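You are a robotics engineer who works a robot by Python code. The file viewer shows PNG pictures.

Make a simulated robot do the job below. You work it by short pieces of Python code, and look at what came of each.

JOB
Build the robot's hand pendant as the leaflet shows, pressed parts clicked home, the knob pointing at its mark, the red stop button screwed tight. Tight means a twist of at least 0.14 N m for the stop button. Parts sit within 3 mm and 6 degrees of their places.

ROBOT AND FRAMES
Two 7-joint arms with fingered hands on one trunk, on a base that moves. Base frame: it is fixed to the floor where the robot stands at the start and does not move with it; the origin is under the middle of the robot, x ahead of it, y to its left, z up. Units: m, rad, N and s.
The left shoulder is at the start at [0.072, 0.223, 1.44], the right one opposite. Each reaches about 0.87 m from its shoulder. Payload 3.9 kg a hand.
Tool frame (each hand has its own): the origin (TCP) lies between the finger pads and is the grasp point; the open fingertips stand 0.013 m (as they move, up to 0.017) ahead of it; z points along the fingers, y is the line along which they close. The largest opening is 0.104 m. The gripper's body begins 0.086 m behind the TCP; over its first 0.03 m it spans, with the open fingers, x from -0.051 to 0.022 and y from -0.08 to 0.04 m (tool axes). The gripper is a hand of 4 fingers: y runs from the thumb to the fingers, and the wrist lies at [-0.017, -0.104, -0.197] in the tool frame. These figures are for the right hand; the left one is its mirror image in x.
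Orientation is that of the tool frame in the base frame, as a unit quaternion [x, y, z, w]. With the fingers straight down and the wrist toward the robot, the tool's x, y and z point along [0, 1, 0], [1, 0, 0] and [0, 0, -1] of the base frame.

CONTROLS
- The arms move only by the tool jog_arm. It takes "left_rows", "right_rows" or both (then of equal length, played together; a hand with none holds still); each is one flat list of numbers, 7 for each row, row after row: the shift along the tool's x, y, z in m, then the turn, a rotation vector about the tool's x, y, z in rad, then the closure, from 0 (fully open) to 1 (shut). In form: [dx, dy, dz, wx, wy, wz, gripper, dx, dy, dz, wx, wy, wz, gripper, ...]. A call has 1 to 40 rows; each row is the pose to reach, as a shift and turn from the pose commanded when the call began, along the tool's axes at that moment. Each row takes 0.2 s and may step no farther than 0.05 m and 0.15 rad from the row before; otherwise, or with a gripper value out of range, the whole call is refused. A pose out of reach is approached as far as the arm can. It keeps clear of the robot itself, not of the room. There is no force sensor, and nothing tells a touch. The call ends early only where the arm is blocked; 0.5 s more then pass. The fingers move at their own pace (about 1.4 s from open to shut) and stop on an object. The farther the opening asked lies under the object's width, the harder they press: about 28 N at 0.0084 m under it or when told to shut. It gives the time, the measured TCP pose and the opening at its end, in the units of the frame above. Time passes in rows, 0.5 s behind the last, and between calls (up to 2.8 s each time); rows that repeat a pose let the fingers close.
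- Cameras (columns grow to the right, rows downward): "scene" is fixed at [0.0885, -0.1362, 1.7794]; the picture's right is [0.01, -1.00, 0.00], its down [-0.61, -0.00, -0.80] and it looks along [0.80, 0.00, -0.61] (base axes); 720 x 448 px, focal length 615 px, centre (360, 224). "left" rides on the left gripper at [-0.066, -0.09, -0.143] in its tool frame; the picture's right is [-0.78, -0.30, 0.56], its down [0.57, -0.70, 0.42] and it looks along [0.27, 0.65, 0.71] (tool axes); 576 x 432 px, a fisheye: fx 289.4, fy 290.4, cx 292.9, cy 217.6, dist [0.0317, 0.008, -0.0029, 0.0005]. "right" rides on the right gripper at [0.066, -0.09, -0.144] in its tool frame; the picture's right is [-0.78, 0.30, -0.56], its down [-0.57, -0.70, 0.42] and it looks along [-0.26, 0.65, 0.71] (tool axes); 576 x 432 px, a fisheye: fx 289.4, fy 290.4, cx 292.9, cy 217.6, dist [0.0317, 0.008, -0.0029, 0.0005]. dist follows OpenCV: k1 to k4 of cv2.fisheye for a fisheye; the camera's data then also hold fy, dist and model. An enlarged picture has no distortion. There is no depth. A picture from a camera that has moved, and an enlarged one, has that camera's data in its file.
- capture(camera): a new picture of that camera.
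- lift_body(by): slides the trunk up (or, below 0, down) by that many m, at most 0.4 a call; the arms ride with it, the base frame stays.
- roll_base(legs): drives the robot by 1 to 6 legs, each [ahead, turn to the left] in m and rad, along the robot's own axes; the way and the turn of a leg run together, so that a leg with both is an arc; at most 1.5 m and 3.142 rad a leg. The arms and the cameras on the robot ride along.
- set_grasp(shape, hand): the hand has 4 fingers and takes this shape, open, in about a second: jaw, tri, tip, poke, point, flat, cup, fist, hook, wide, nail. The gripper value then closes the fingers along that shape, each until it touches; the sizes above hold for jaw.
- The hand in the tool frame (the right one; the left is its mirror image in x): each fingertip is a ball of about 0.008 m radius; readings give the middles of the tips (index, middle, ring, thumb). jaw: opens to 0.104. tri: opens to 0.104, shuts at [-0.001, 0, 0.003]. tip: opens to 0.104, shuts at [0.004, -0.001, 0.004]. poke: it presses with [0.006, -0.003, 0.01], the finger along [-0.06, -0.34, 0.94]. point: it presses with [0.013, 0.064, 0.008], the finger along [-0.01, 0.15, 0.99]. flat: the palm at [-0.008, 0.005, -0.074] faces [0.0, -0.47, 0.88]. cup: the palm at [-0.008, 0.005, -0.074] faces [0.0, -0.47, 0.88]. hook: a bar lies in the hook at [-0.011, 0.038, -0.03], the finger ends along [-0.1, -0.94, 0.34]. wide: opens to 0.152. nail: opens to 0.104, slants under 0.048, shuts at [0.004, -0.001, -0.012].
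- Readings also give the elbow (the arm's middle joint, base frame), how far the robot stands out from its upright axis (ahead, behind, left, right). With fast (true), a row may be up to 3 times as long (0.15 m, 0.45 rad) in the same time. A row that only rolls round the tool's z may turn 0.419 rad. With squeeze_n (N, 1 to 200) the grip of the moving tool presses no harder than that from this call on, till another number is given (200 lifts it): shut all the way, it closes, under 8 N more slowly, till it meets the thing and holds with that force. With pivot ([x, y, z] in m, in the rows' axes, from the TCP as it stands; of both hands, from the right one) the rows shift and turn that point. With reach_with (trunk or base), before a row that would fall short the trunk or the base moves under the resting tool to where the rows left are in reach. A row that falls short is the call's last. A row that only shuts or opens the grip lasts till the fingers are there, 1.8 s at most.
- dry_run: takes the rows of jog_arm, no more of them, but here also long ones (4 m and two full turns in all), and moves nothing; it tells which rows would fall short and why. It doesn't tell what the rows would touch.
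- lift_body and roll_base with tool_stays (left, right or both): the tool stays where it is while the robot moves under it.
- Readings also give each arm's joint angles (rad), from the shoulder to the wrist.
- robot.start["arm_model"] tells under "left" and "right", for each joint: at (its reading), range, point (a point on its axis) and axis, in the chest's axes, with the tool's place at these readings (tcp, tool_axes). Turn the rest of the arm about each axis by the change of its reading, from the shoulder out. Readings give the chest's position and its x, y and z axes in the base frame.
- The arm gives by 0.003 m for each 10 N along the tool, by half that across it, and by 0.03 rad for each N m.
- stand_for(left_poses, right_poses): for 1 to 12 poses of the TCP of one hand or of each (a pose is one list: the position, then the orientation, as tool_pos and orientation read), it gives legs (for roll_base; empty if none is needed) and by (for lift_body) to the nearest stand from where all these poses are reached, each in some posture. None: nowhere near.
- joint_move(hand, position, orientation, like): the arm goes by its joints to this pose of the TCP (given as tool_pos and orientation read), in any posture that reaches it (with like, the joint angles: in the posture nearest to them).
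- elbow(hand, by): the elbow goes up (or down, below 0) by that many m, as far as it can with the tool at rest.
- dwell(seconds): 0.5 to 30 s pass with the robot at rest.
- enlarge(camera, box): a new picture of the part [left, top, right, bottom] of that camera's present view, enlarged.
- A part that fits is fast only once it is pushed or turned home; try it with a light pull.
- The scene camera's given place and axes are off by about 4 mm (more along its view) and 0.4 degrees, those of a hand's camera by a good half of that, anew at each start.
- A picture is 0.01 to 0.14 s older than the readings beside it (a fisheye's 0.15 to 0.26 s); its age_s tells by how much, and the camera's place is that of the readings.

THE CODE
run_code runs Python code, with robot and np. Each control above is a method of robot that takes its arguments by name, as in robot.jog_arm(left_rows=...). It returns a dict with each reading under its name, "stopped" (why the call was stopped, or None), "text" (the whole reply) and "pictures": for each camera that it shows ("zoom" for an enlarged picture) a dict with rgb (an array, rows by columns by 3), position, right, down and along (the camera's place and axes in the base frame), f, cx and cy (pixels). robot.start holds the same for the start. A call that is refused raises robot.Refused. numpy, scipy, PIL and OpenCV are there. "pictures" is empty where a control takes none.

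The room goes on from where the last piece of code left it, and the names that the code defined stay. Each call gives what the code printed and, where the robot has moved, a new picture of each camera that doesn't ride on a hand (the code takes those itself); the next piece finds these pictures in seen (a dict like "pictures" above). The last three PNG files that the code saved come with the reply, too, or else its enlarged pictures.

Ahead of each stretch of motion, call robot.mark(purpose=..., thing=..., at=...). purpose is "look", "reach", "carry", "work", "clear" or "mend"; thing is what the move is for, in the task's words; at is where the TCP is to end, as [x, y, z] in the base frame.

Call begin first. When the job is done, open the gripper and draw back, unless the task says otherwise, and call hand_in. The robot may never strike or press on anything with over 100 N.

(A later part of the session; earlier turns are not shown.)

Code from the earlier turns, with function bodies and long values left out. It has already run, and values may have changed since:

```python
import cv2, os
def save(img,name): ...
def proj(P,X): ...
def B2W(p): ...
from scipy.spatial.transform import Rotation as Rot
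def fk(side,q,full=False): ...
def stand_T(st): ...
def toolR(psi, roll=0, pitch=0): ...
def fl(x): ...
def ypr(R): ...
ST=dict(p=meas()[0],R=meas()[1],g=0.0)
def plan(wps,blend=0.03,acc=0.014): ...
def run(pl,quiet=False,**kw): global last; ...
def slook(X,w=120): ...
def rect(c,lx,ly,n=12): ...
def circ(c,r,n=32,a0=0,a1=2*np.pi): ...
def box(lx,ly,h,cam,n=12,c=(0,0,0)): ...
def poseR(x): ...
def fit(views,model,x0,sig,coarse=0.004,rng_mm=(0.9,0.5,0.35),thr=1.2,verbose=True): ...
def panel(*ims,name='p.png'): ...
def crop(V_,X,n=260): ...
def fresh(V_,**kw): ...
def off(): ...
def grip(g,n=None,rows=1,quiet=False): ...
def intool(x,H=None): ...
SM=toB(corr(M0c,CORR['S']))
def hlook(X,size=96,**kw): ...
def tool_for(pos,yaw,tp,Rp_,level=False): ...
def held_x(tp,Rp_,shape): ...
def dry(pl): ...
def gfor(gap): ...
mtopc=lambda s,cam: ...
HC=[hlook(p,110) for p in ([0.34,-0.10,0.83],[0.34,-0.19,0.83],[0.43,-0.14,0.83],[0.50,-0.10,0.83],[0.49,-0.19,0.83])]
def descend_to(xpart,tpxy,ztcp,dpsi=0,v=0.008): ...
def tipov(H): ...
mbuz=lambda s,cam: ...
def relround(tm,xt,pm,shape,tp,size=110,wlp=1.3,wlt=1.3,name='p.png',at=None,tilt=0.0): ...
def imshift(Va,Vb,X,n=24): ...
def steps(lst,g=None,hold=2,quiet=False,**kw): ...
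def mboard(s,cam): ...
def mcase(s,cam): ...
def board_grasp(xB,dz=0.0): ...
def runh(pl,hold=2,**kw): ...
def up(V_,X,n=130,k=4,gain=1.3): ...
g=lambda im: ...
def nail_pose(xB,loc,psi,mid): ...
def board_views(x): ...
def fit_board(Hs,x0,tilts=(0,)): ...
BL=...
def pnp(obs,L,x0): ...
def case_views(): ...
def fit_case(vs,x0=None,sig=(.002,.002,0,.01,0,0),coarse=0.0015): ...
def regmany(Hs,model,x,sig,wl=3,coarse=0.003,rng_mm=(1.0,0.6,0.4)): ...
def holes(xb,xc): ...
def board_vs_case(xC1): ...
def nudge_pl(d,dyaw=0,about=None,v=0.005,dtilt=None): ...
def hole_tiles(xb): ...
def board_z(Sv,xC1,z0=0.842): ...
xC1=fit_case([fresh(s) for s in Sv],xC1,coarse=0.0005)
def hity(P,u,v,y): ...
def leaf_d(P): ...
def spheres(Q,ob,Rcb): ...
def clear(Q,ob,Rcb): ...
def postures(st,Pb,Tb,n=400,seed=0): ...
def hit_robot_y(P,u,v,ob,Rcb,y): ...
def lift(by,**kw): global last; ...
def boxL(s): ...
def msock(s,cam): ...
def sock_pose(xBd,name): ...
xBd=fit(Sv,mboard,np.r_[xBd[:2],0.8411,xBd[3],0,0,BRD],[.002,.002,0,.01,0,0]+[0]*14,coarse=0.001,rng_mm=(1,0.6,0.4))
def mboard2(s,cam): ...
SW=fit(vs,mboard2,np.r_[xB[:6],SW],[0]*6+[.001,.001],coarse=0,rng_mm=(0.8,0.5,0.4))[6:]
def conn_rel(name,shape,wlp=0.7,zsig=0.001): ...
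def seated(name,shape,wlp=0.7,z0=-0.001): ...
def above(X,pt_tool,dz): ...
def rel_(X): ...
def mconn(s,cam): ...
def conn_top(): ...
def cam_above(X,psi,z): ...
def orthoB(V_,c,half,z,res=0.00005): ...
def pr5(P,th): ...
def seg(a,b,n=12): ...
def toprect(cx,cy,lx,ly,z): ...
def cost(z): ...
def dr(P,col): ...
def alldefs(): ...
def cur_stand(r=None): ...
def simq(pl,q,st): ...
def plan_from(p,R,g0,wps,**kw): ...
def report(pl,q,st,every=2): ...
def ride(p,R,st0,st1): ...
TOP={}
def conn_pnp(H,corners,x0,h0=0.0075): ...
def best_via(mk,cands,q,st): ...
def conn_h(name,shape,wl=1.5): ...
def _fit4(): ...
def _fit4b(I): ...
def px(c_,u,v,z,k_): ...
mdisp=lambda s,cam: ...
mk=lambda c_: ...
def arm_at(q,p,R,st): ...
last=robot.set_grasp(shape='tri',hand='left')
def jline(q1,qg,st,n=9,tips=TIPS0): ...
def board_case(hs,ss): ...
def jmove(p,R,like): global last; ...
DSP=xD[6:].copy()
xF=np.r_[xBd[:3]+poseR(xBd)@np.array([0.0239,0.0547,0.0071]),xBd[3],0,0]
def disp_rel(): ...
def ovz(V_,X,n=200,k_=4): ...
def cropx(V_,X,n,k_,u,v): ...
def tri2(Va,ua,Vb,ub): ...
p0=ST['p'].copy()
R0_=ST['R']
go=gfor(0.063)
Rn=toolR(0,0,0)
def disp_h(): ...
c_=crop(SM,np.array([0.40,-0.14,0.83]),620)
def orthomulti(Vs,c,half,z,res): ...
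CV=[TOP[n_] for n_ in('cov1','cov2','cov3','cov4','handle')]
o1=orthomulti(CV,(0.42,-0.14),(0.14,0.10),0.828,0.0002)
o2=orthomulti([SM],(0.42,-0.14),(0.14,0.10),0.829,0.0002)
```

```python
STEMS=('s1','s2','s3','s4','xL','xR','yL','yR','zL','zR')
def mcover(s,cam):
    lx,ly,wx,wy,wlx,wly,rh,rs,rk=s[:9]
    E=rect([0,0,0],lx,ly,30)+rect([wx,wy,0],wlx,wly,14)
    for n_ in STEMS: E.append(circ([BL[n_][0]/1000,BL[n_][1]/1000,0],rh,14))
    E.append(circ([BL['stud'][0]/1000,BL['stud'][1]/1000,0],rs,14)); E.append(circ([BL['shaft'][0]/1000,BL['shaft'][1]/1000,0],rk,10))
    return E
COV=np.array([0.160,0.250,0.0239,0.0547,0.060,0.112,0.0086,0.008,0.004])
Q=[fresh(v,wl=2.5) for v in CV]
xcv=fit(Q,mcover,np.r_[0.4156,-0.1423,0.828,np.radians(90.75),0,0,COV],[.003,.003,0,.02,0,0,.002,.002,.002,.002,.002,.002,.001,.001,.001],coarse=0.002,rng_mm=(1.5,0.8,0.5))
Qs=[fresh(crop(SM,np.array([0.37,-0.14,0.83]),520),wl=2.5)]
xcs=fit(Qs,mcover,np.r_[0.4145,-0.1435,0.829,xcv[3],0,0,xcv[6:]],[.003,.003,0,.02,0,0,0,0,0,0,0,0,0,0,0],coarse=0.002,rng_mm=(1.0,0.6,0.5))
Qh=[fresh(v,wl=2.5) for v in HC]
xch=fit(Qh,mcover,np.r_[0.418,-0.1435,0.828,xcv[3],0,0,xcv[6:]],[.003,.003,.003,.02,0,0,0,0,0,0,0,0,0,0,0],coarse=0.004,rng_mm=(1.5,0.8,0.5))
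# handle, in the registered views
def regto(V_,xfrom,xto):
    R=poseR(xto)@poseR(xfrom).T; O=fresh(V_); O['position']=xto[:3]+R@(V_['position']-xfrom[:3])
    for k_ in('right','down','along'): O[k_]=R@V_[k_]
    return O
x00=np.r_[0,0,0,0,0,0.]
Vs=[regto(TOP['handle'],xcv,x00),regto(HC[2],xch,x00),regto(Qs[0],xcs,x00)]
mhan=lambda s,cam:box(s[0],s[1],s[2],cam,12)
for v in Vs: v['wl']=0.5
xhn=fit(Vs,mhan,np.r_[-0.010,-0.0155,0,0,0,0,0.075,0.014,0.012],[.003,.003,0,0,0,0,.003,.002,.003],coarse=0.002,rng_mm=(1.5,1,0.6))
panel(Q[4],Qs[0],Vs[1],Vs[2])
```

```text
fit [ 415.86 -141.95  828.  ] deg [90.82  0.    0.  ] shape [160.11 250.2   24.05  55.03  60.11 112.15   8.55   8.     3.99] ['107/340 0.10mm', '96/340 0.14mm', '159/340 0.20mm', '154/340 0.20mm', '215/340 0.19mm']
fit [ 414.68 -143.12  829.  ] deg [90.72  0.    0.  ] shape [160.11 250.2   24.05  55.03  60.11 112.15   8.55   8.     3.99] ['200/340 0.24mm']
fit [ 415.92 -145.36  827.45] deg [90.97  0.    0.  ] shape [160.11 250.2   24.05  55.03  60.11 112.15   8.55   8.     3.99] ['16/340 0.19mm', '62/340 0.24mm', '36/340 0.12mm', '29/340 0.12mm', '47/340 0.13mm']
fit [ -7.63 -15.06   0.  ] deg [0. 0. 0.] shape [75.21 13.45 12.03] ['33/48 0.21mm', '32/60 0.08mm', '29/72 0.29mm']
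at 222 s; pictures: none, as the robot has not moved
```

```python
COV=xcv[6:].copy(); COV[:2]=[0.1598,0.2497]; COV[2:4]=[0.0239,0.0548]
xcv0=np.r_[0.416,-0.144,0.8275,np.radians(90.85),0,0,COV]
GL=np.array([-0.002,-0.015,0.013])
pc_=xcv0[:3]+poseR(xcv0)@GL; print(pc_)
q1=np.array(last['left_joint angles']); st0=cur_stand()
for cz in(1.44,1.41,1.39):
    st_=np.r_[st0[:3],cz]; Q,c=postures(st_,pc_,toolR(0.85)); print(cz,len(Q))
    if len(Q):
        o_,R_=stand_T(st_); i_=np.argsort(Q[:,2]+10*(Q[:,5]>0))
        for i in i_[::max(1,len(Q)//7)]: print('  ',Q[i].round(2),c[i].round(3),(o_+R_@fk('left',Q[i],True)[2][3]).round(3))
pl=plan([(ST['p']+[0,0.002,0.04],toolR(0),0.9,0.03),((0.20,-0.22,0.905),toolR(0),0.8,0.045),((0.30,-0.135,0.895),toolR(0),0.75,0.045),(pc_+[0,0,0.03],toolR(0.85),0.72,0.035),(pc_,toolR(0.85),0.72,0.02)])
Q=report(pl,q1,st0,2); print(dry(pl))
```

```text
[ 0.431  -0.1458  0.8405]
1.44 332
   [ 0.99  0.92 -2.49  0.8  -1.51 -0.31 -2.19] 0.03 [ 0.199 -0.196  1.348]
   [ 0.27  1.01 -1.11  0.93 -0.37 -0.02  1.92] 0.03 [ 0.077 -0.136  1.277]
   [ 0.2   0.98 -0.96  1.05  0.22 -0.15  1.22] 0.03 [ 0.064 -0.137  1.267]
   [ 0.04  0.72 -0.37  1.12  0.6  -0.4   0.32] 0.03 [ 0.029 -0.174  1.217]
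   [ 0.22  0.13  0.65  1.08  0.33 -0.75 -0.59] 0.03 [ 0.058 -0.312  1.168]
   [ 0.98  0.99 -2.21  1.11  2.62  0.28 -0.27] 0.03 [ 0.196 -0.188  1.357]
   [ 0.27  1.01 -1.08  0.89 -0.59  0.02  2.13] 0.03 [ 0.078 -0.137  1.276]
   [ 0.34  0.06  1.28  0.93 -2.78  0.78  1.9 ] 0.03 [ 0.076 -0.326  1.173]
1.41 337
   [ 1.08  1.03 -2.49  0.95 -1.45 -0.29 -2.31] 0.03 [ 0.2   -0.181  1.351]
   [ 0.32  1.16 -1.23  1.07 -0.45 -0.05  2.12] 0.03 [ 0.084 -0.116  1.282]
   [ 0.22  1.11 -1.05  1.18  0.13 -0.17  1.42] 0.03 [ 0.066 -0.116  1.268]
   [ 0.01  0.87 -0.49  1.25  0.55 -0.41  0.55] 0.03 [ 0.024 -0.142  1.214]
   [ 0.08  0.25  0.38  1.23  0.41 -0.78 -0.33] 0.03 [ 0.024 -0.275  1.136]
   [ 1.16  0.3   2.51  1.03 -0.61 -0.77 -1.75] 0.03 [ 0.238 -0.34   1.296]
   [ 0.83  1.18 -1.76  1.08 -2.73  0.06 -1.53] 0.03 [ 0.16  -0.142  1.34 ]
   [ 0.29  0.04  1.17  1.08 -2.78  0.87  2.03] 0.03 [ 0.062 -0.329  1.138]
1.39 327
   [ 1.14  1.09 -2.49  1.04 -1.44 -0.28 -2.37] 0.03 [ 0.198 -0.172  1.352]
   [ 0.39  1.24 -1.33  1.14 -0.55 -0.06  2.3 ] 0.03 [ 0.09  -0.107  1.287]
   [ 0.25  1.2  -1.11  1.26  0.08 -0.18  1.55] 0.03 [ 0.069 -0.105  1.27 ]
   [ 0.    0.97 -0.55  1.33  0.53 -0.4   0.69] 0.03 [ 0.025 -0.124  1.215]
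   [-0.    0.38  0.21  1.32  0.46 -0.77 -0.14] 0.03 [ 0.005 -0.24   1.124]
   [ 0.54 -0.09  1.24  1.25  0.02 -0.98 -0.94] 0.03 [ 0.115 -0.385  1.144]
   [ 0.9   1.24 -1.83  1.17 -2.78  0.09 -1.44] 0.03 [ 0.161 -0.137  1.341]
   [ 0.19  0.1   0.98  1.15 -2.71  0.9   2.19] 0.03 [ 0.041 -0.31   1.113]
0 [ 0.165 -0.472  0.87 ] 0.0 [-0.67  0.23 -0.65  1.8  -0.82 -0.72  1.11] leaf 0.114 wall 0.268 err 0.0000 dq 0.03 [-0.21 -0.29  1.2 ]
2 [ 0.17  -0.436  0.898] 0.0 [-0.71  0.32 -0.61  1.95 -0.7  -0.75  1.02] leaf 0.123 wall 0.241 err 0.0000 dq 0.08 [-0.21 -0.26  1.22]
4 [ 0.182 -0.347  0.901] 0.0 [-0.75  0.51 -0.45  2.01 -0.48 -0.64  0.99] leaf 0.113 wall 0.187 err 0.0000 dq 0.11 [-0.21 -0.2   1.24]
6 [ 0.195 -0.259  0.904] 0.0 [-0.78  0.7  -0.31  1.98 -0.26 -0.51  0.98] leaf 0.102 wall 0.139 err 0.0000 dq 0.10 [-0.2  -0.16  1.28]
8 [ 0.238 -0.188  0.901] 0.0 [-0.69  0.89 -0.27  1.85 -0.04 -0.4   0.98] leaf 0.081 wall 0.100 err 0.0000 dq 0.12 [-0.15 -0.12  1.29]
10 [ 0.305 -0.14   0.894] 0.0 [-0.46  1.03 -0.37  1.64  0.18 -0.32  0.95] leaf 0.086 wall 0.080 err 0.0000 dq 0.12 [-0.08 -0.1   1.3 ]
12 [ 0.371 -0.141  0.882] 0.0 [-0.18  1.03 -0.54  1.45  0.32 -0.33  0.91] leaf 0.084 wall 0.089 err 0.0000 dq 0.14 [-0.02 -0.11  1.28]
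14 [ 0.428 -0.146  0.868] 1.0 [ 0.06  0.98 -0.69  1.24  0.46 -0.31  0.83] leaf 0.043 wall 0.111 err 0.0000 dq 0.10 [ 0.04 -0.13  1.27]
16 [ 0.431 -0.146  0.84 ] 1.0 [ 0.12  0.9  -0.73  1.1   0.47 -0.25  0.79] leaf 0.030 wall 0.118 err 0.0000 dq 0.05 [ 0.05 -0.15  1.25]
rows 17 min leaf 0.030 wall 0.080 margin 0.37 maxerr 0.0000 maxdq 0.14 end [ 0.12  0.9  -0.73  1.1   0.47 -0.25  0.79]
every row is in reach
at 222 s; pictures: scene
```

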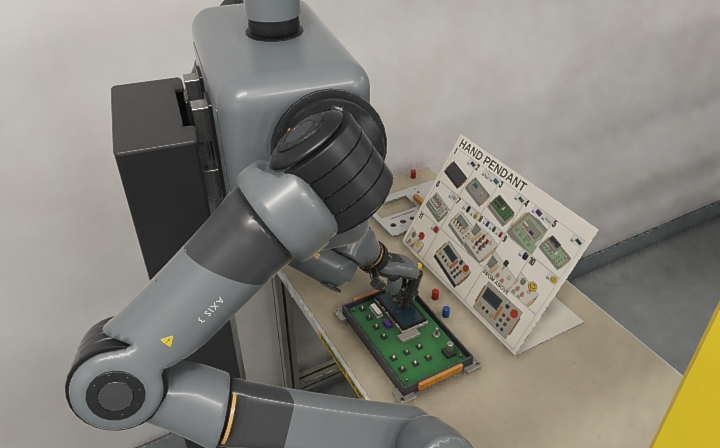

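```python
robot.mark(purpose='reach',thing='cover',at=fl(B2W(pc_)))
gh=gfor(0.026)
pl=plan([(ST['p']+[0,0.002,0.04],toolR(0),1.0,0.03),((0.20,-0.22,0.905),toolR(0),0.85,0.045),((0.30,-0.135,0.895),toolR(0),gh,0.045),(pc_+[0,0,0.027],toolR(0.85),gh,0.035)])
runh(pl)
def cover_fit(x0,locs,size=150,sig=(.004,.004,.002,.02,.01,.01),coarse=0.004):
    Hs=[hlook(x0[:3]+poseR(x0)@np.array([l[0],l[1],0])/1000,size,wl=2.5) for l in locs]
    x=fit(Hs,mcover,np.r_[x0[:6],COV],list(sig)+[0]*9,coarse=coarse,rng_mm=(1.5,0.8,0.5,0.4)); return x,Hs
xcv1,Hs=cover_fit(xcv0,[(-40,-55),(-45,25),(-45,85)],size=130)
print(intool(np.r_[xcv1[:3]+poseR(xcv1)@GL,xcv1[3:6]])[0]*1000); panel(*Hs)
x_=disp_h() if False else None
```

```text
t 225.4 stop None | meas [ 430.6 -145.6  867.1] [ 0.9 -0.2  0.1] | cmd [ 431.  -145.8  867.5] [0.9 0.  0. ] | gap 0.0239 | elbow [ 0.046 -0.128  1.269] chest z 1.4417 
  q [0.08, 0.993, -0.73, 1.225, 0.454, -0.29, 0.864] tips [[-9.7, 20.7, 3.6], [11.0, 20.5, 4.6], [30.2, -7.5, -54.2], [-0.5, -21.9, 3.1]]
fit [ 416.17 -144.78  829.06] deg [90.86 -0.21  0.27] shape [159.8  249.7   23.9   54.8   60.11 112.15   8.55   8.     3.99] ['85/340 0.10mm', '48/340 0.15mm', '46/340 0.19mm']
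[-0.8109  0.5205 24.9768]
at 225 s; pictures: scene, p.png
```

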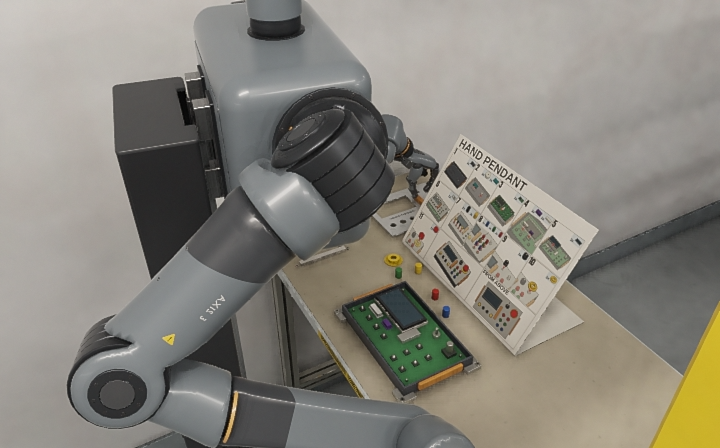

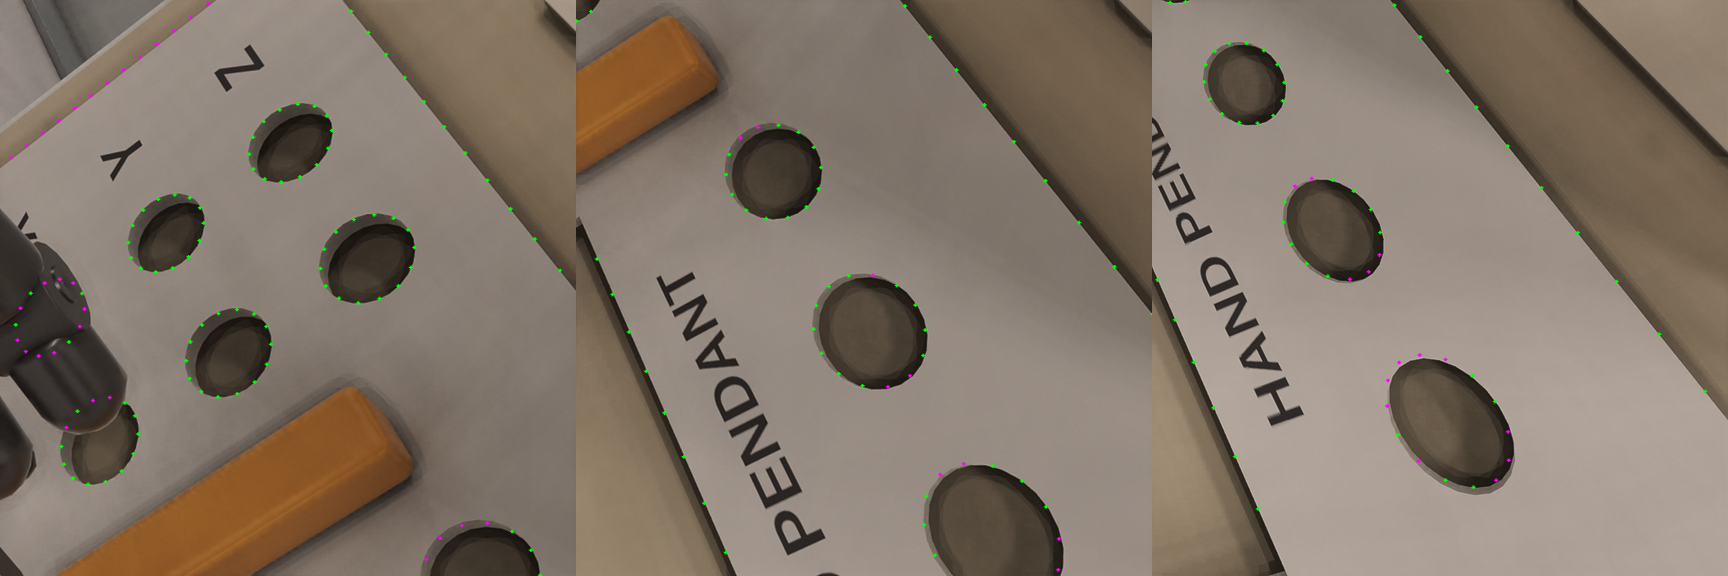

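```python
xg_=xcv1[:3]+poseR(xcv1)@GL
runh(descend_to(xg_,(0.0008,-0.0008),0.8410,v=0.006),hold=0)
grip(1.0,22)
robot.mark(purpose='carry',thing='cover',at=fl(B2W([0.138,-0.542,0.868])))
steps([[0,0,2],[0,0.5,6],[0,1,12]],hold=2)
x0_=xcv1.copy(); x0_[2]+=0.011; x0_[0]-=0.001
xcv2,Hs=cover_fit(x0_,[(-40,-55),(-45,25),(-45,85)],size=130,sig=(.003,.003,.002,.03,.03,.03)); panel(*Hs)
tp,Rp_=intool(xcv2); print(tp*1000,Rot.from_matrix(poseR(xcv2)).as_euler('zyx',degrees=True))
```

```text
t 226.5 stop None | meas [ 431.5 -146.5  841.3] [ 0.9 -0.2  0.1] | cmd [ 432.3 -147.5  841.4] [0.9 0.  0. ] | gap 0.0243 | elbow [ 0.051 -0.148  1.251] chest z 1.4418 
  q [0.119, 0.915, -0.752, 1.101, 0.449, -0.239, 0.831] tips [[-9.7, 20.7, 3.6], [11.0, 20.5, 4.6], [30.2, -7.5, -54.2], [-0.5, -21.9, 3.1]]
t 227.6 stop None | meas [ 431.6 -146.8  841.6] [ 0.9 -0.2  0.1] | cmd [ 432.3 -147.5  841.4] [0.9 0.  0. ] | gap 0.006 | elbow [ 0.052 -0.144  1.252] chest z 1.4407 
  q [0.12, 0.915, -0.754, 1.103, 0.452, -0.241, 0.831] tips [[-8.1, 11.3, 3.8], [11.2, 11.7, 3.9], [30.2, -6.6, -55.5], [0.4, -13.4, 2.5]]
t 228.8 stop None | meas [ 432.2 -146.8  852.6] [ 0.9 -0.1  0. ] | cmd [ 432.3 -146.5  853.4] [0.9 0.  0. ] | gap 0.0057 | elbow [ 0.047 -0.136  1.259] chest z 1.4406 
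  q [0.098, 0.944, -0.735, 1.161, 0.443, -0.265, 0.845] tips [[-8.1, 11.3, 3.8], [11.7, 10.9, 4.6], [30.4, -5.4, -64.0], [-0.3, -13.2, 2.8]]
fit [ 415.66 -144.11  840.01] deg [91.24  0.56  0.24] shape [159.8  249.7   23.9   54.8   60.11 112.15   8.55   8.     3.99] ['73/340 0.10mm', '38/340 0.15mm', '39/340 0.18mm']
[  3.0052 -16.5336  12.5951] [91.2402  0.5533 -0.2515]
at 229 s; pictures: scene, p.png
```

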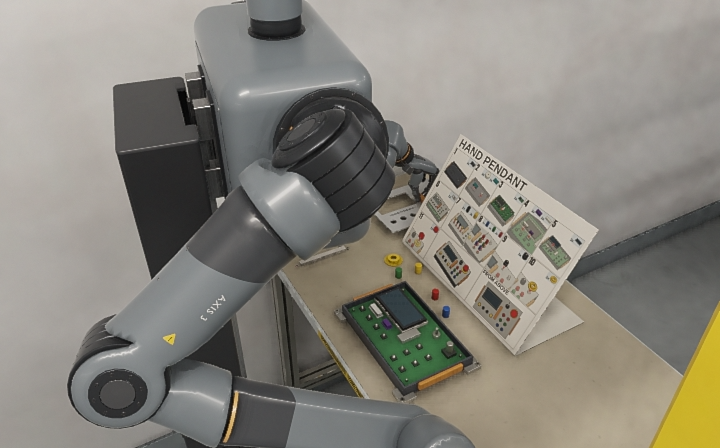

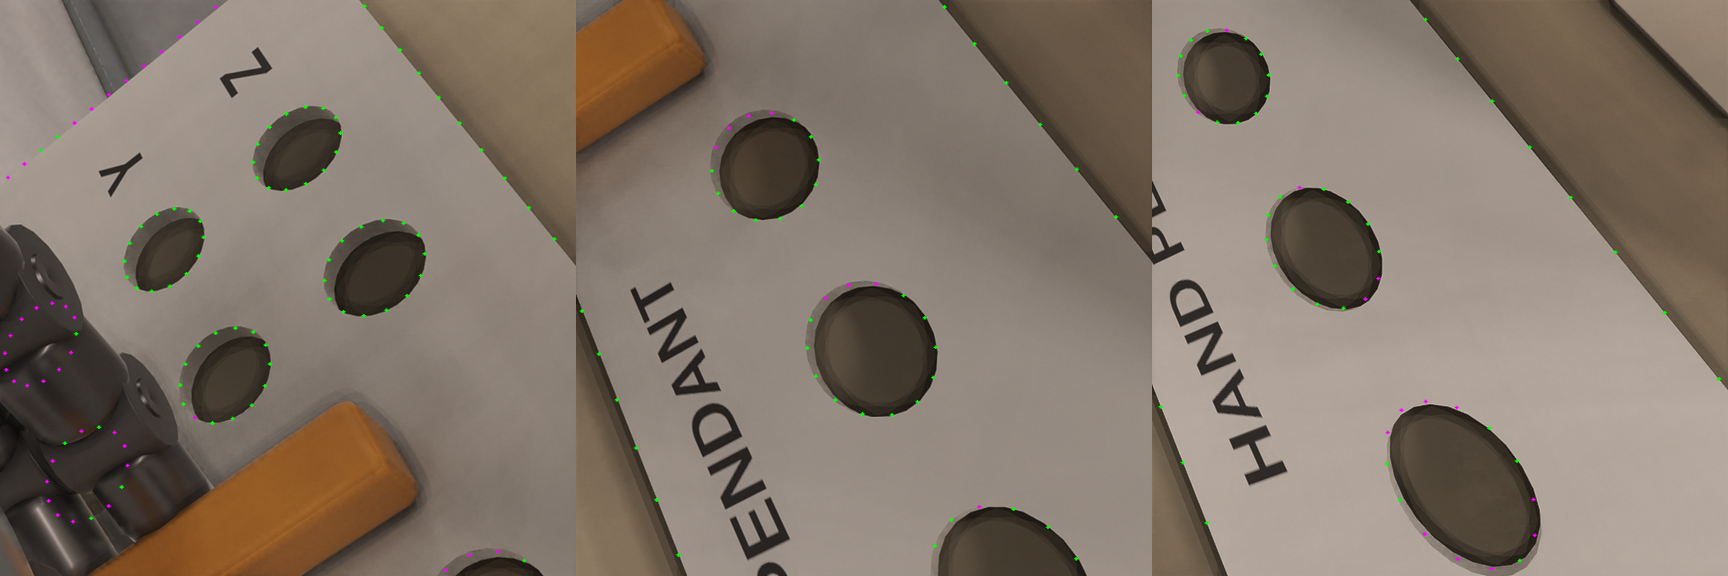

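```python
OFF=np.array([0.001,-0.0008,-0.0016])
xCv=np.r_[xC1[0]+0.0003,xC1[1]+0.0002,xC1[2]+0.003,np.radians(0.1),0,0]   # cover seated (map)
pt,Rt=tool_for(xCv[:3]+OFF+[0,0,0.0235],xCv[3],tp,Rp_); print(pt,ypr(Rt))
q1=np.array(last['left_joint angles']); st0=cur_stand()
def cover_clear(pl):
    C_=np.vstack([np.linspace([a,-0.125,0],[a,0.125,0],12) for a in(-0.08,0.08)]+[np.linspace([-0.08,b,0],[0.08,b,0],8) for b in(-0.125,0.125)])
    out=[]
    for p,R,_ in pl:
        W_=p+(tp+C_@Rp_.T)@R.T; out.append((leaf_d(W_).min(),0.055-W_[:,1].max(),W_[:,0].min(),W_[:,2].min()))
    return np.array(out)
mk=lambda c_:plan([((0.425,-0.135,0.90),toolR(0.9),1,0.02),((0.24,-0.135,0.908),toolR(0),1,0.035),(c_[:3],toolR(c_[3]),1,0.035),(pt+[-0.003,0.012,0.018],Rt,1,0.035),(pt,Rt,1,0.01)],acc=0.007,blend=0.05)
pl=best_via(mk,[(0.14,-0.26,0.908,-35),(0.13,-0.3,0.908,-50),(0.15,-0.22,0.908,-15),(0.12,-0.33,0.908,-70)],q1,st0)
Q=report(pl,q1,st0,3); print(cover_clear(pl).min(0)); print(cover_clear(pl)[:,0].round(3)); print(dry(pl))
```

```text
[ 0.1368 -0.5432  0.8887] [-90.233   0.      0.   ]
(0.14, -0.26, 0.908, -35) rows 28 leaf 0.040 wall 0.057 maxdq 0.19 sum 8.76 margin 0.30 err 0.0000 [ 0.53  0.99 -1.72  1.97  0.17 -0.33  0.39]
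(0.13, -0.3, 0.908, -50) rows 28 leaf 0.040 wall 0.053 maxdq 0.23 sum 8.71 margin 0.36 err 0.0000 [ 0.56  0.99 -1.76  1.96  0.12 -0.31  0.47]
(0.15, -0.22, 0.908, -15) rows 29 leaf 0.040 wall 0.062 maxdq 0.16 sum 8.91 margin 0.24 err 0.0000 [ 0.49  0.99 -1.68  1.98  0.23 -0.35  0.31]
(0.12, -0.33, 0.908, -70) rows 30 leaf 0.040 wall 0.046 maxdq 0.23 sum 8.96 margin 0.39 err 0.0000 [ 0.67  0.97 -1.89  1.92 -0.09 -0.26  0.75]
0 [ 0.431 -0.144  0.862] 1.0 [ 0.08  0.98 -0.73  1.21  0.45 -0.28  0.85] leaf 0.040 wall 0.113 err 0.0000 dq 0.04 [ 0.04 -0.13  1.27]
3 [ 0.406 -0.135  0.901] 1.0 [-0.06  1.11 -0.64  1.43  0.42 -0.33  0.93] leaf 0.079 wall 0.084 err 0.0000 dq 0.08 [ 0.01 -0.1   1.3 ]
6 [ 0.309 -0.135  0.905] 0.0 [-0.46  1.1  -0.39  1.66  0.16 -0.31  1.04] leaf 0.091 wall 0.071 err 0.0000 dq 0.14 [-0.07 -0.09  1.31]
9 [ 0.215 -0.159  0.908] -4.0 [-0.79  0.99 -0.24  1.83 -0.06 -0.24  1.02] leaf 0.115 wall 0.083 err 0.0000 dq 0.09 [-0.15 -0.1   1.33]
12 [ 0.154 -0.23   0.908] -18.0 [-0.91  0.94 -0.29  1.95 -0.23 -0.18  0.91] leaf 0.142 wall 0.094 err 0.0000 dq 0.04 [-0.19 -0.11  1.34]
15 [ 0.146 -0.304  0.908] -35.0 [-0.78  1.08 -0.5   2.01 -0.27 -0.18  0.83] leaf 0.139 wall 0.075 err 0.0000 dq 0.08 [-0.14 -0.09  1.34]
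18 [ 0.142 -0.379  0.907] -53.0 [-0.45  1.21 -0.85  2.06 -0.23 -0.23  0.73] leaf 0.143 wall 0.062 err 0.0000 dq 0.13 [-0.07 -0.08  1.33]
21 [ 0.138 -0.453  0.907] -71.0 [ 0.02  1.22 -1.3   2.09 -0.06 -0.3   0.55] leaf 0.153 wall 0.075 err 0.0000 dq 0.16 [ 0.02 -0.09  1.31]
24 [ 0.135 -0.516  0.907] -87.0 [ 0.41  1.1  -1.62  2.08  0.16 -0.35  0.36] leaf 0.164 wall 0.112 err 0.0000 dq 0.10 [ 0.1  -0.13  1.3 ]
27 [ 0.136 -0.54   0.894] -90.0 [ 0.49  1.01 -1.68  2.01  0.23 -0.35  0.31] leaf 0.157 wall 0.134 err 0.0000 dq 0.03 [ 0.12 -0.15  1.29]
28 [ 0.137 -0.543  0.889] -90.0 [ 0.49  0.99 -1.68  1.98  0.23 -0.35  0.31] leaf 0.154 wall 0.138 err 0.0000 dq 0.02 [ 0.12 -0.16  1.28]
rows 29 min leaf 0.040 wall 0.062 margin 0.24 maxerr 0.0000 maxdq 0.16 end [ 0.49  0.99 -1.68  1.98  0.23 -0.35  0.31]
[ 0.0227  0.1048 -0.0144  0.8484]
[0.026 0.029 0.034 0.036 0.037 0.037 0.037 0.037 0.026 0.023 0.046 0.063 0.069 0.062 0.053 0.053 0.055 0.058 0.063 0.068 0.075 0.083 0.092 0.099 0.107 0.111 0.109 0.104 0.101]
every row is in reach
at 229 s; pictures: scene
```

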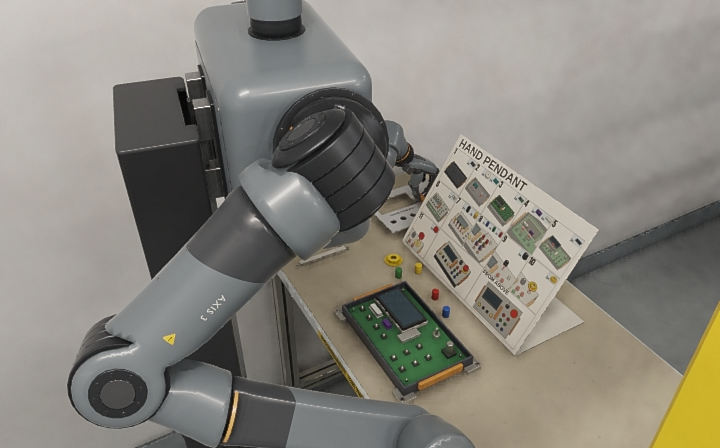

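```python
pl=plan([((0.425,-0.133,0.90),toolR(0.9),1,0.02),((0.21,-0.133,0.908),toolR(0),1,0.035),((0.145,-0.23,0.908),toolR(-17),1,0.035),(pt+[-0.003,0.012,0.018],Rt,1,0.035),(pt,Rt,1,0.01)],acc=0.007,blend=0.05)
Q=report(pl,q1,st0,0); print(cover_clear(pl).min(0))
runh(pl,hold=2)
Lx=robot.capture(camera='left')['pictures']['left']; save(cv2.resize(Lx['rgb'],None,fx=2,fy=2),'l.png')
cvs=case_views(); save(np.vstack([g(cv2.resize(v['rgb'],None,fx=1.5,fy=1.5,interpolation=cv2.INTER_CUBIC)) for v in cvs]),'a.png')
```

```text
rows 29 min leaf 0.040 wall 0.062 margin 0.23 maxerr 0.0000 maxdq 0.17 end [ 0.49  0.99 -1.68  1.98  0.23 -0.35  0.31]
[ 0.0263  0.1028 -0.018   0.8485]
t 235.1 stop None | meas [ 137.5 -543.1  888.5] [-90.3   0.1  -0.1] | cmd [ 136.8 -543.2  888.7] [-90.2   0.    0. ] | gap 0.0056 | elbow [ 0.113 -0.155  1.282] chest z 1.4417 
  q [0.466, 0.988, -1.655, 1.991, 0.253, -0.361, 0.269] tips [[-8.1, 11.3, 3.8], [11.7, 10.9, 4.6], [30.3, -5.0, -64.6], [-0.3, -13.2, 2.8]]
at 235 s; pictures: scene, l.png, a.png
```

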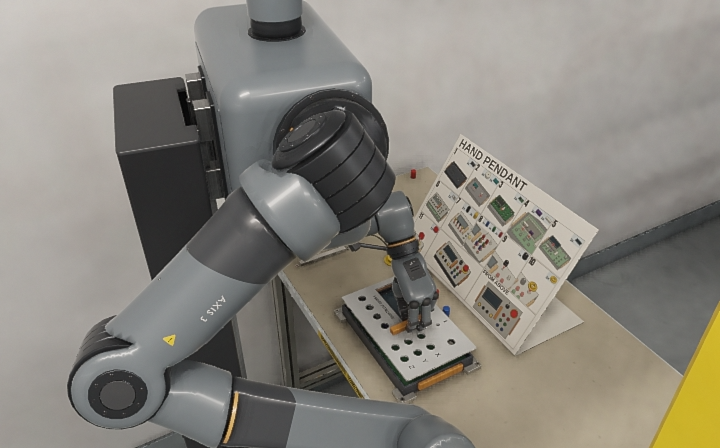

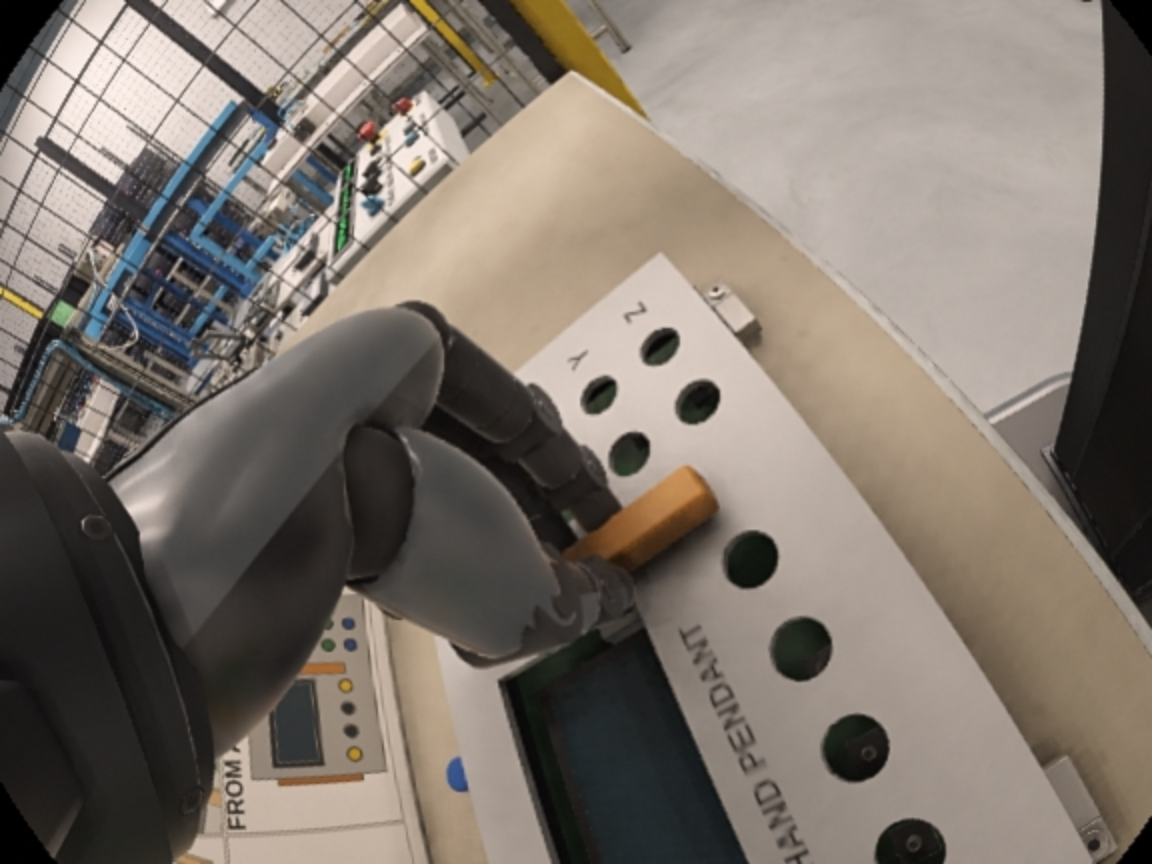

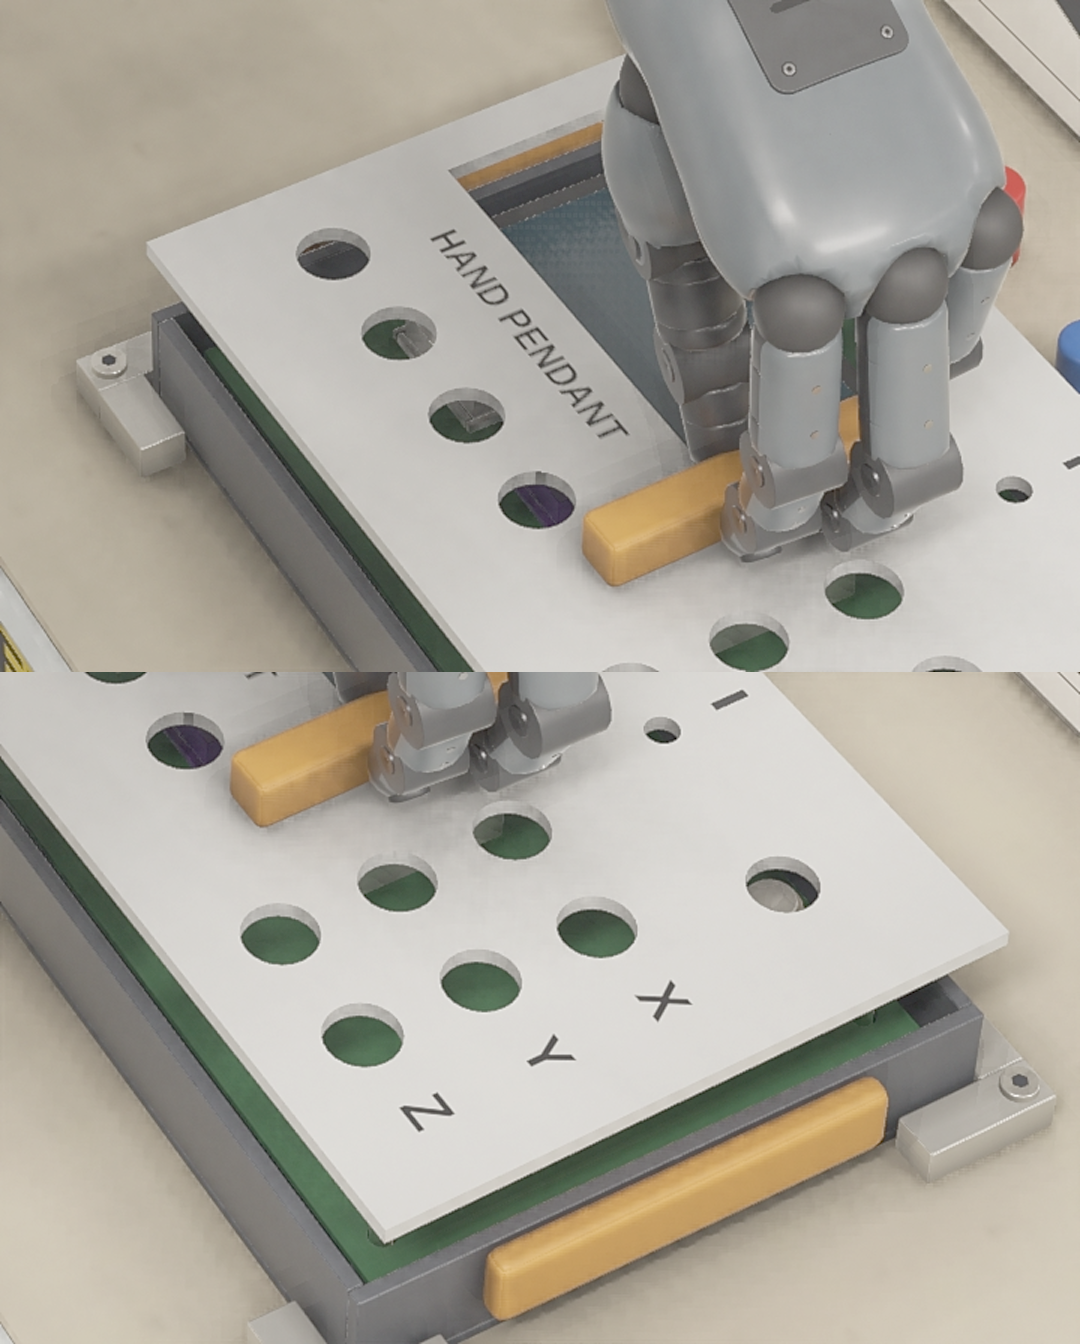

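```python
def mcoverT(s,cam): return mcover(s,cam)
def mcaseV(s,cam):   # the rim's near and right edges and upright corners
    lx,ly,w=s[:3]
    return [seg([-lx/2,ly/2,0],[-lx/2,-ly/2,0],30),seg([-lx/2,-ly/2,0],[lx/2,-ly/2,0],20),seg([-lx/2+w,ly/2,0],[-lx/2+w,-ly/2,0],30),seg([-lx/2,-ly/2+w,0],[lx/2,-ly/2+w,0],20),seg([-lx/2,ly/2,-0.002],[-lx/2,ly/2,-0.015],8),seg([lx/2,-ly/2,-0.002],[lx/2,-ly/2,-0.012],8)]
def cover_rel(show=True,dz=0.0016):
    global cvs
    cvs=case_views(); x0=held_x(tp,Rp_,COV); x0[:3]-=[OFF[0],OFF[1],-dz]
    Q=[fresh(v,wl=2.5) for v in cvs]
    a=fit(Q,mcover,x0,[.003,.003,0,.02,.004,.004]+[0]*9,coarse=0.003,rng_mm=(1.2,0.8,0.5))
    b=fit([fresh(v,wl=2.5) for v in cvs],mcover,a,[.003,.003,.003,.02,.02,.02]+[0]*9,coarse=0,rng_mm=(0.8,0.5))
    c=fit([fresh(v,wl=3) for v in cvs],mcaseV,xC1[:9],[.001,.001,0,.003,0,0,0,0,0],coarse=0,rng_mm=(0.8,0.5))
    print('rel (z by arm)',((a[:3]-c[:3])*1000).round(2),np.degrees(a[3:6]-[c[3],0,0]).round(2),' z free',((b[:3]-c[:3])*1000).round(2),np.degrees(b[3:6]-[c[3],0,0]).round(2))
    if show: panel(*Q)
    return a,b,c
a,b,c=cover_rel()
xh_,Hs=cover_fit(held_x(tp,Rp_,COV),[(-40,-55),(-45,25),(-45,85),(0,60)],size=130,sig=(.003,.003,.002,.03,.03,.03),coarse=0.002); print(intool(xh_)[0]*1000)
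save(np.hstack([g(g(h['rgb'])) for h in Hs[1:]]),'a.png')
```

```text
fit [ 138.68 -527.95  877.48] deg [1.02 0.01 0.23] shape [159.8  249.7   23.9   54.8   60.11 112.15   8.55   8.     3.99] ['152/340 0.18mm', '114/340 0.18mm']
fit [ 139.92 -526.36  875.4 ] deg [1.35 0.18 0.46] shape [159.8  249.7   23.9   54.8   60.11 112.15   8.55   8.     3.99] ['176/340 0.16mm', '189/340 0.13mm']
fit [ 138.44 -526.07  851.18] deg [0.08 0.   0.  ] shape [158.94 248.52   3.7 ] ['40/116 0.11mm', '85/116 0.11mm']
rel (z by arm) [ 0.25 -1.88 26.3 ] [0.94 0.01 0.23]  z free [ 1.48 -0.29 24.22] [1.27 0.18 0.46]
fit [ 138.78 -526.54  875.04] deg [1.26 0.24 0.48] shape [159.8  249.7   23.9   54.8   60.11 112.15   8.55   8.     3.99] ['75/340 0.09mm', '34/340 0.12mm', '35/340 0.17mm', '31/340 0.13mm']
[  1.1953 -16.5954  13.4323]
at 235 s; pictures: p.png, a.png
```

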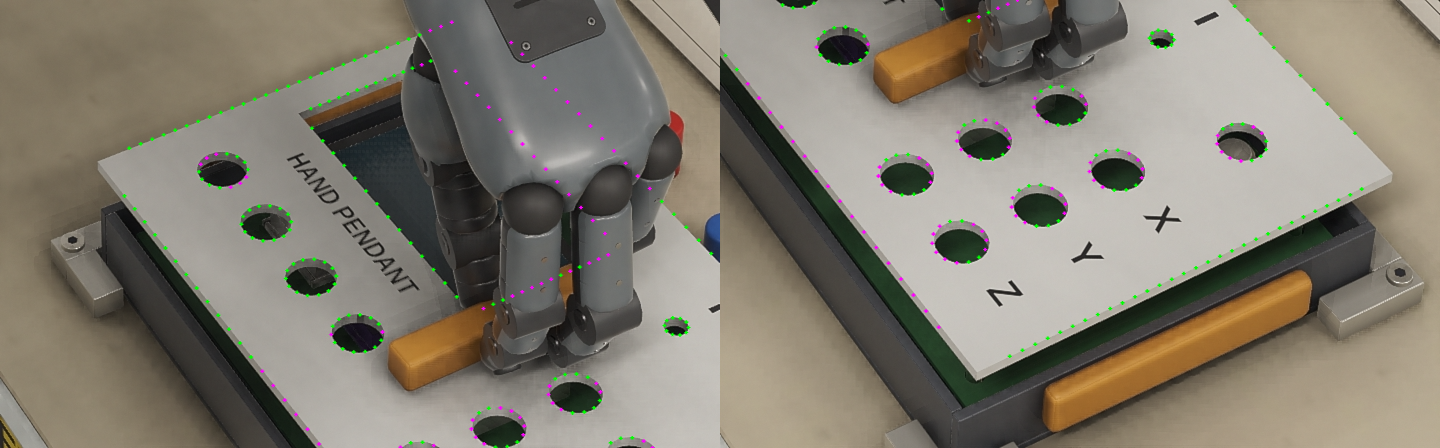

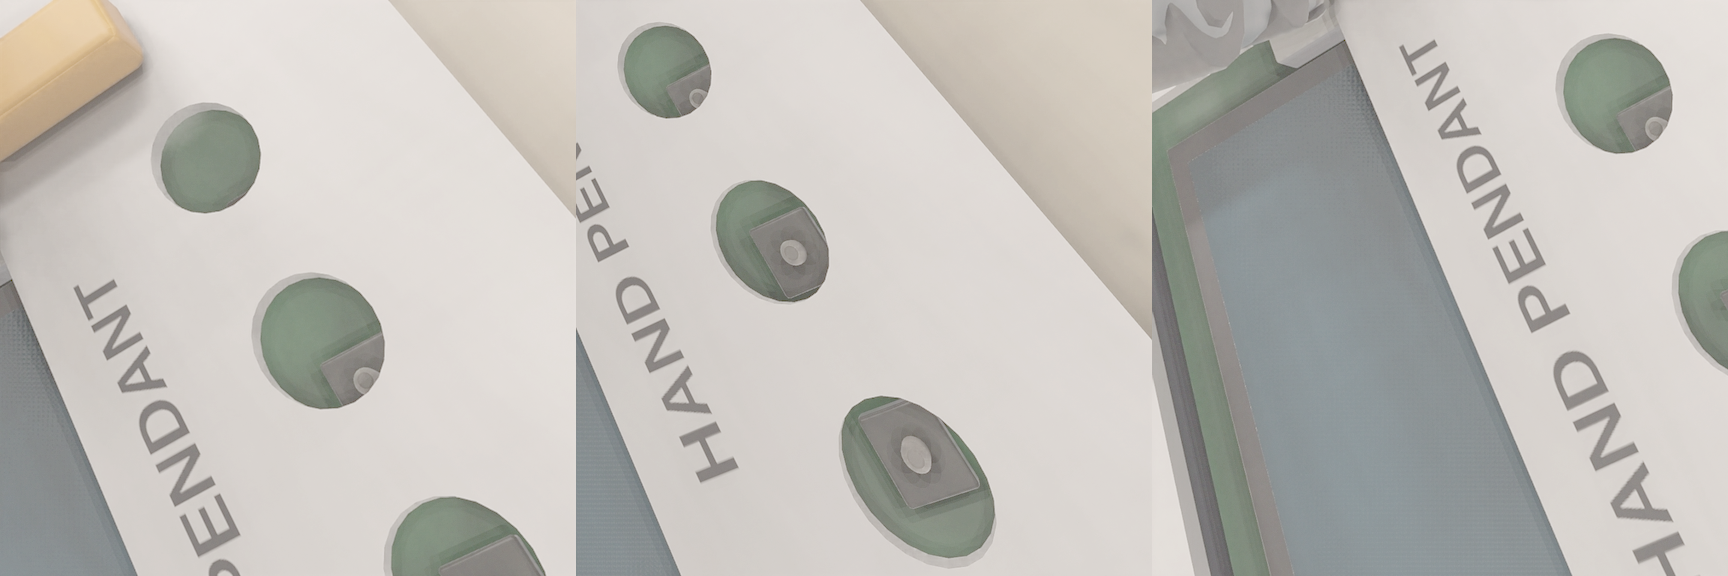

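```python
def munder(s,cam):
    E=[]
    for n_ in('s1','s2'):
        c_=[BL[n_][0]/1000,BL[n_][1]/1000]; E+=rect(c_+[0.0038],0.0122,0.0122,10)+[circ(c_+[0.0088],0.0014,12),circ(c_+[0.0065],0.002,12)]
    for w_,l_ in((DSP[0],DSP[1]),(DSP[2],DSP[3])): E+=rect([0.0239,0.0547,0.0145],w_,l_,24)[:2]
    return E
def cover_rel2():
    a,b,c=cover_rel(show=False)
    x0=held_x(tp,Rp_,COV)
    Hs=[hlook(x0[:3]+poseR(x0)@np.array([l[0],l[1],0])/1000,s_,wl=2.5) for l,s_ in[((-44,84),110),((15,55),150),((-40,-55),130),((-45,25),130)]]
    xh=fit(Hs,mcover,x0,[.003,.003,.002,.03,.02,.02]+[0]*9,coarse=0.002,rng_mm=(1.2,0.8,0.5,0.4))
    Hg=[fresh(h,rgb=g(g(h['rgb']))) for h in Hs[:2]]
    xb0=np.r_[xBd[:3]+[0,0,-0.0016],xBd[3],0,0]
    for h in Hg: h['wl']=3
    xb=fit(Hg,munder,xb0,[.003,.003,0,.006,0,0],coarse=0.003,rng_mm=(0.8,0.5,0.4),thr=0.8)
    R=poseR(xb); rel=R.T@(xh[:3]-xb[:3]); print('cover rel. board (hand)',(rel*1000).round(2),np.degrees(xh[3:6]-xb[3:6]).round(2))
    # scene: slide along its ray to the same height over the board
    d=b[:3]-cvs[0]['position']; d/=d[2]; bs=b[:3]+d*(xBd[2]+rel[2]-b[2])
    print('cover rel. board (scene)',((bs-xBd[:3])*1000).round(2),np.degrees(b[3:6]-xBd[3:6]).round(2),' board-case',((xBd[:2]-c[:2])*1000).round(2))
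    panel(*Hg); return xh,xb,b,c
xh,xb,b,c=cover_rel2()
```

```text
fit [ 138.7  -527.95  877.48] deg [1.05 0.01 0.26] shape [159.8  249.7   23.9   54.8   60.11 112.15   8.55   8.     3.99] ['153/340 0.18mm', '116/340 0.17mm']
fit [ 139.91 -526.37  875.41] deg [1.35 0.18 0.45] shape [159.8  249.7   23.9   54.8   60.11 112.15   8.55   8.     3.99] ['174/340 0.16mm', '188/340 0.12mm']
fit [ 138.44 -526.07  851.18] deg [0.08 0.   0.  ] shape [158.94 248.52   3.7 ] ['40/116 0.11mm', '85/116 0.11mm']
rel (z by arm) [ 0.26 -1.88 26.3 ] [0.96 0.01 0.26]  z free [ 1.47 -0.31 24.24] [1.27 0.18 0.45]
fit [ 138.75 -526.49  875.09] deg [1.27 0.38 0.66] shape [159.8  249.7   23.9   54.8   60.11 112.15   8.55   8.     3.99] ['23/340 0.19mm', '50/340 0.13mm', '84/340 0.10mm', '36/340 0.13mm']
fit [ 139.59 -523.51  839.5 ] deg [0.4 0.  0. ] shape [] ['86/224 0.18mm', '40/224 0.18mm']
cover rel. board (hand) [-0.86 -2.97 35.59] [0.87 0.38 0.66]
cover rel. board (scene) [ 0.01 -1.79 35.59] [1.24 0.18 0.45]  board-case [0.76 0.47]
at 235 s; pictures: p.png
```

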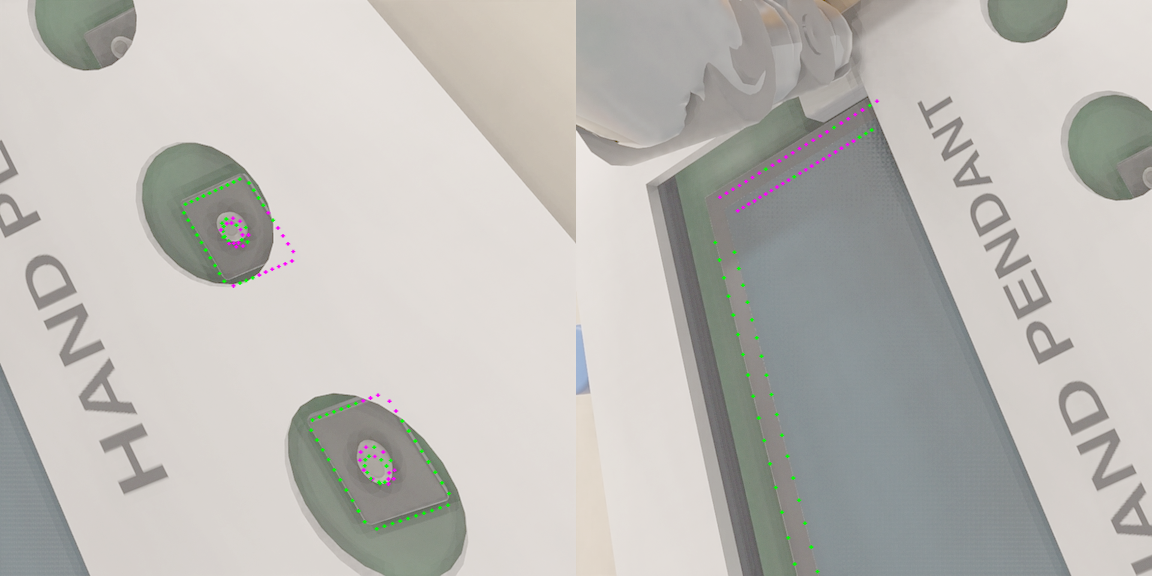

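```python
tp,Rp_=intool(xh)
runh(nudge_pl([-0.1,1.7,-2.0],dyaw=-1.2,about=tp,v=0.003,dtilt=(-0.25,-0.5)),hold=2)
xh,xb,b,c=cover_rel2()
save(ovz(fresh(cvs[1]),xBd[:3]+[0.0457,-0.09,0.031],150,6),'a.png')
```

```text
t 236.4 stop None | meas [ 137.  -541.   886.4] [-91.2   0.7  -0.3] | cmd [ 136.3 -541.4  886.7] [-91.4   0.5  -0.2] | gap 0.0053 | elbow [ 0.113 -0.155  1.284] chest z 1.4417 
  q [0.466, 0.991, -1.662, 1.984, 0.248, -0.346, 0.255] tips [[-8.1, 11.3, 3.8], [11.7, 10.9, 4.6], [30.3, -5.0, -64.6], [-0.3, -13.2, 2.8]]
fit [ 138.76 -525.54  874.56] deg [ 0.36 -0.18  0.07] shape [159.8  249.7   23.9   54.8   60.11 112.15   8.55   8.     3.99] ['181/340 0.16mm', '186/340 0.15mm']
fit [ 139.55 -524.37  873.09] deg [ 0.39 -0.09 -0.02] shape [159.8  249.7   23.9   54.8   60.11 112.15   8.55   8.     3.99] ['177/340 0.16mm', '186/340 0.13mm']
fit [ 138.45 -526.07  851.18] deg [0.1 0.  0. ] shape [158.94 248.52   3.7 ] ['40/116 0.10mm', '85/116 0.10mm']
rel (z by arm) [ 0.31  0.53 23.38] [ 0.27 -0.18  0.07]  z free [ 1.09  1.7  21.91] [ 0.29 -0.09 -0.02]
fit [ 139.09 -525.54  872.35] deg [ 0.34  0.   -0.07] shape [159.8  249.7   23.9   54.8   60.11 112.15   8.55   8.     3.99] ['20/340 0.16mm', '49/340 0.11mm', '83/340 0.11mm', '35/340 0.11mm']
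fit [ 139.06 -525.66  839.5 ] deg [-0.25  0.    0.  ] shape [] ['69/224 0.18mm', '77/224 0.19mm']
cover rel. board (hand) [ 0.02  0.12 32.85] [ 0.59  0.   -0.07]
cover rel. board (scene) [-0.13  0.54 32.85] [ 0.28 -0.09 -0.02]  board-case [0.75 0.47]
at 236 s; pictures: scene, p.png, a.png
```

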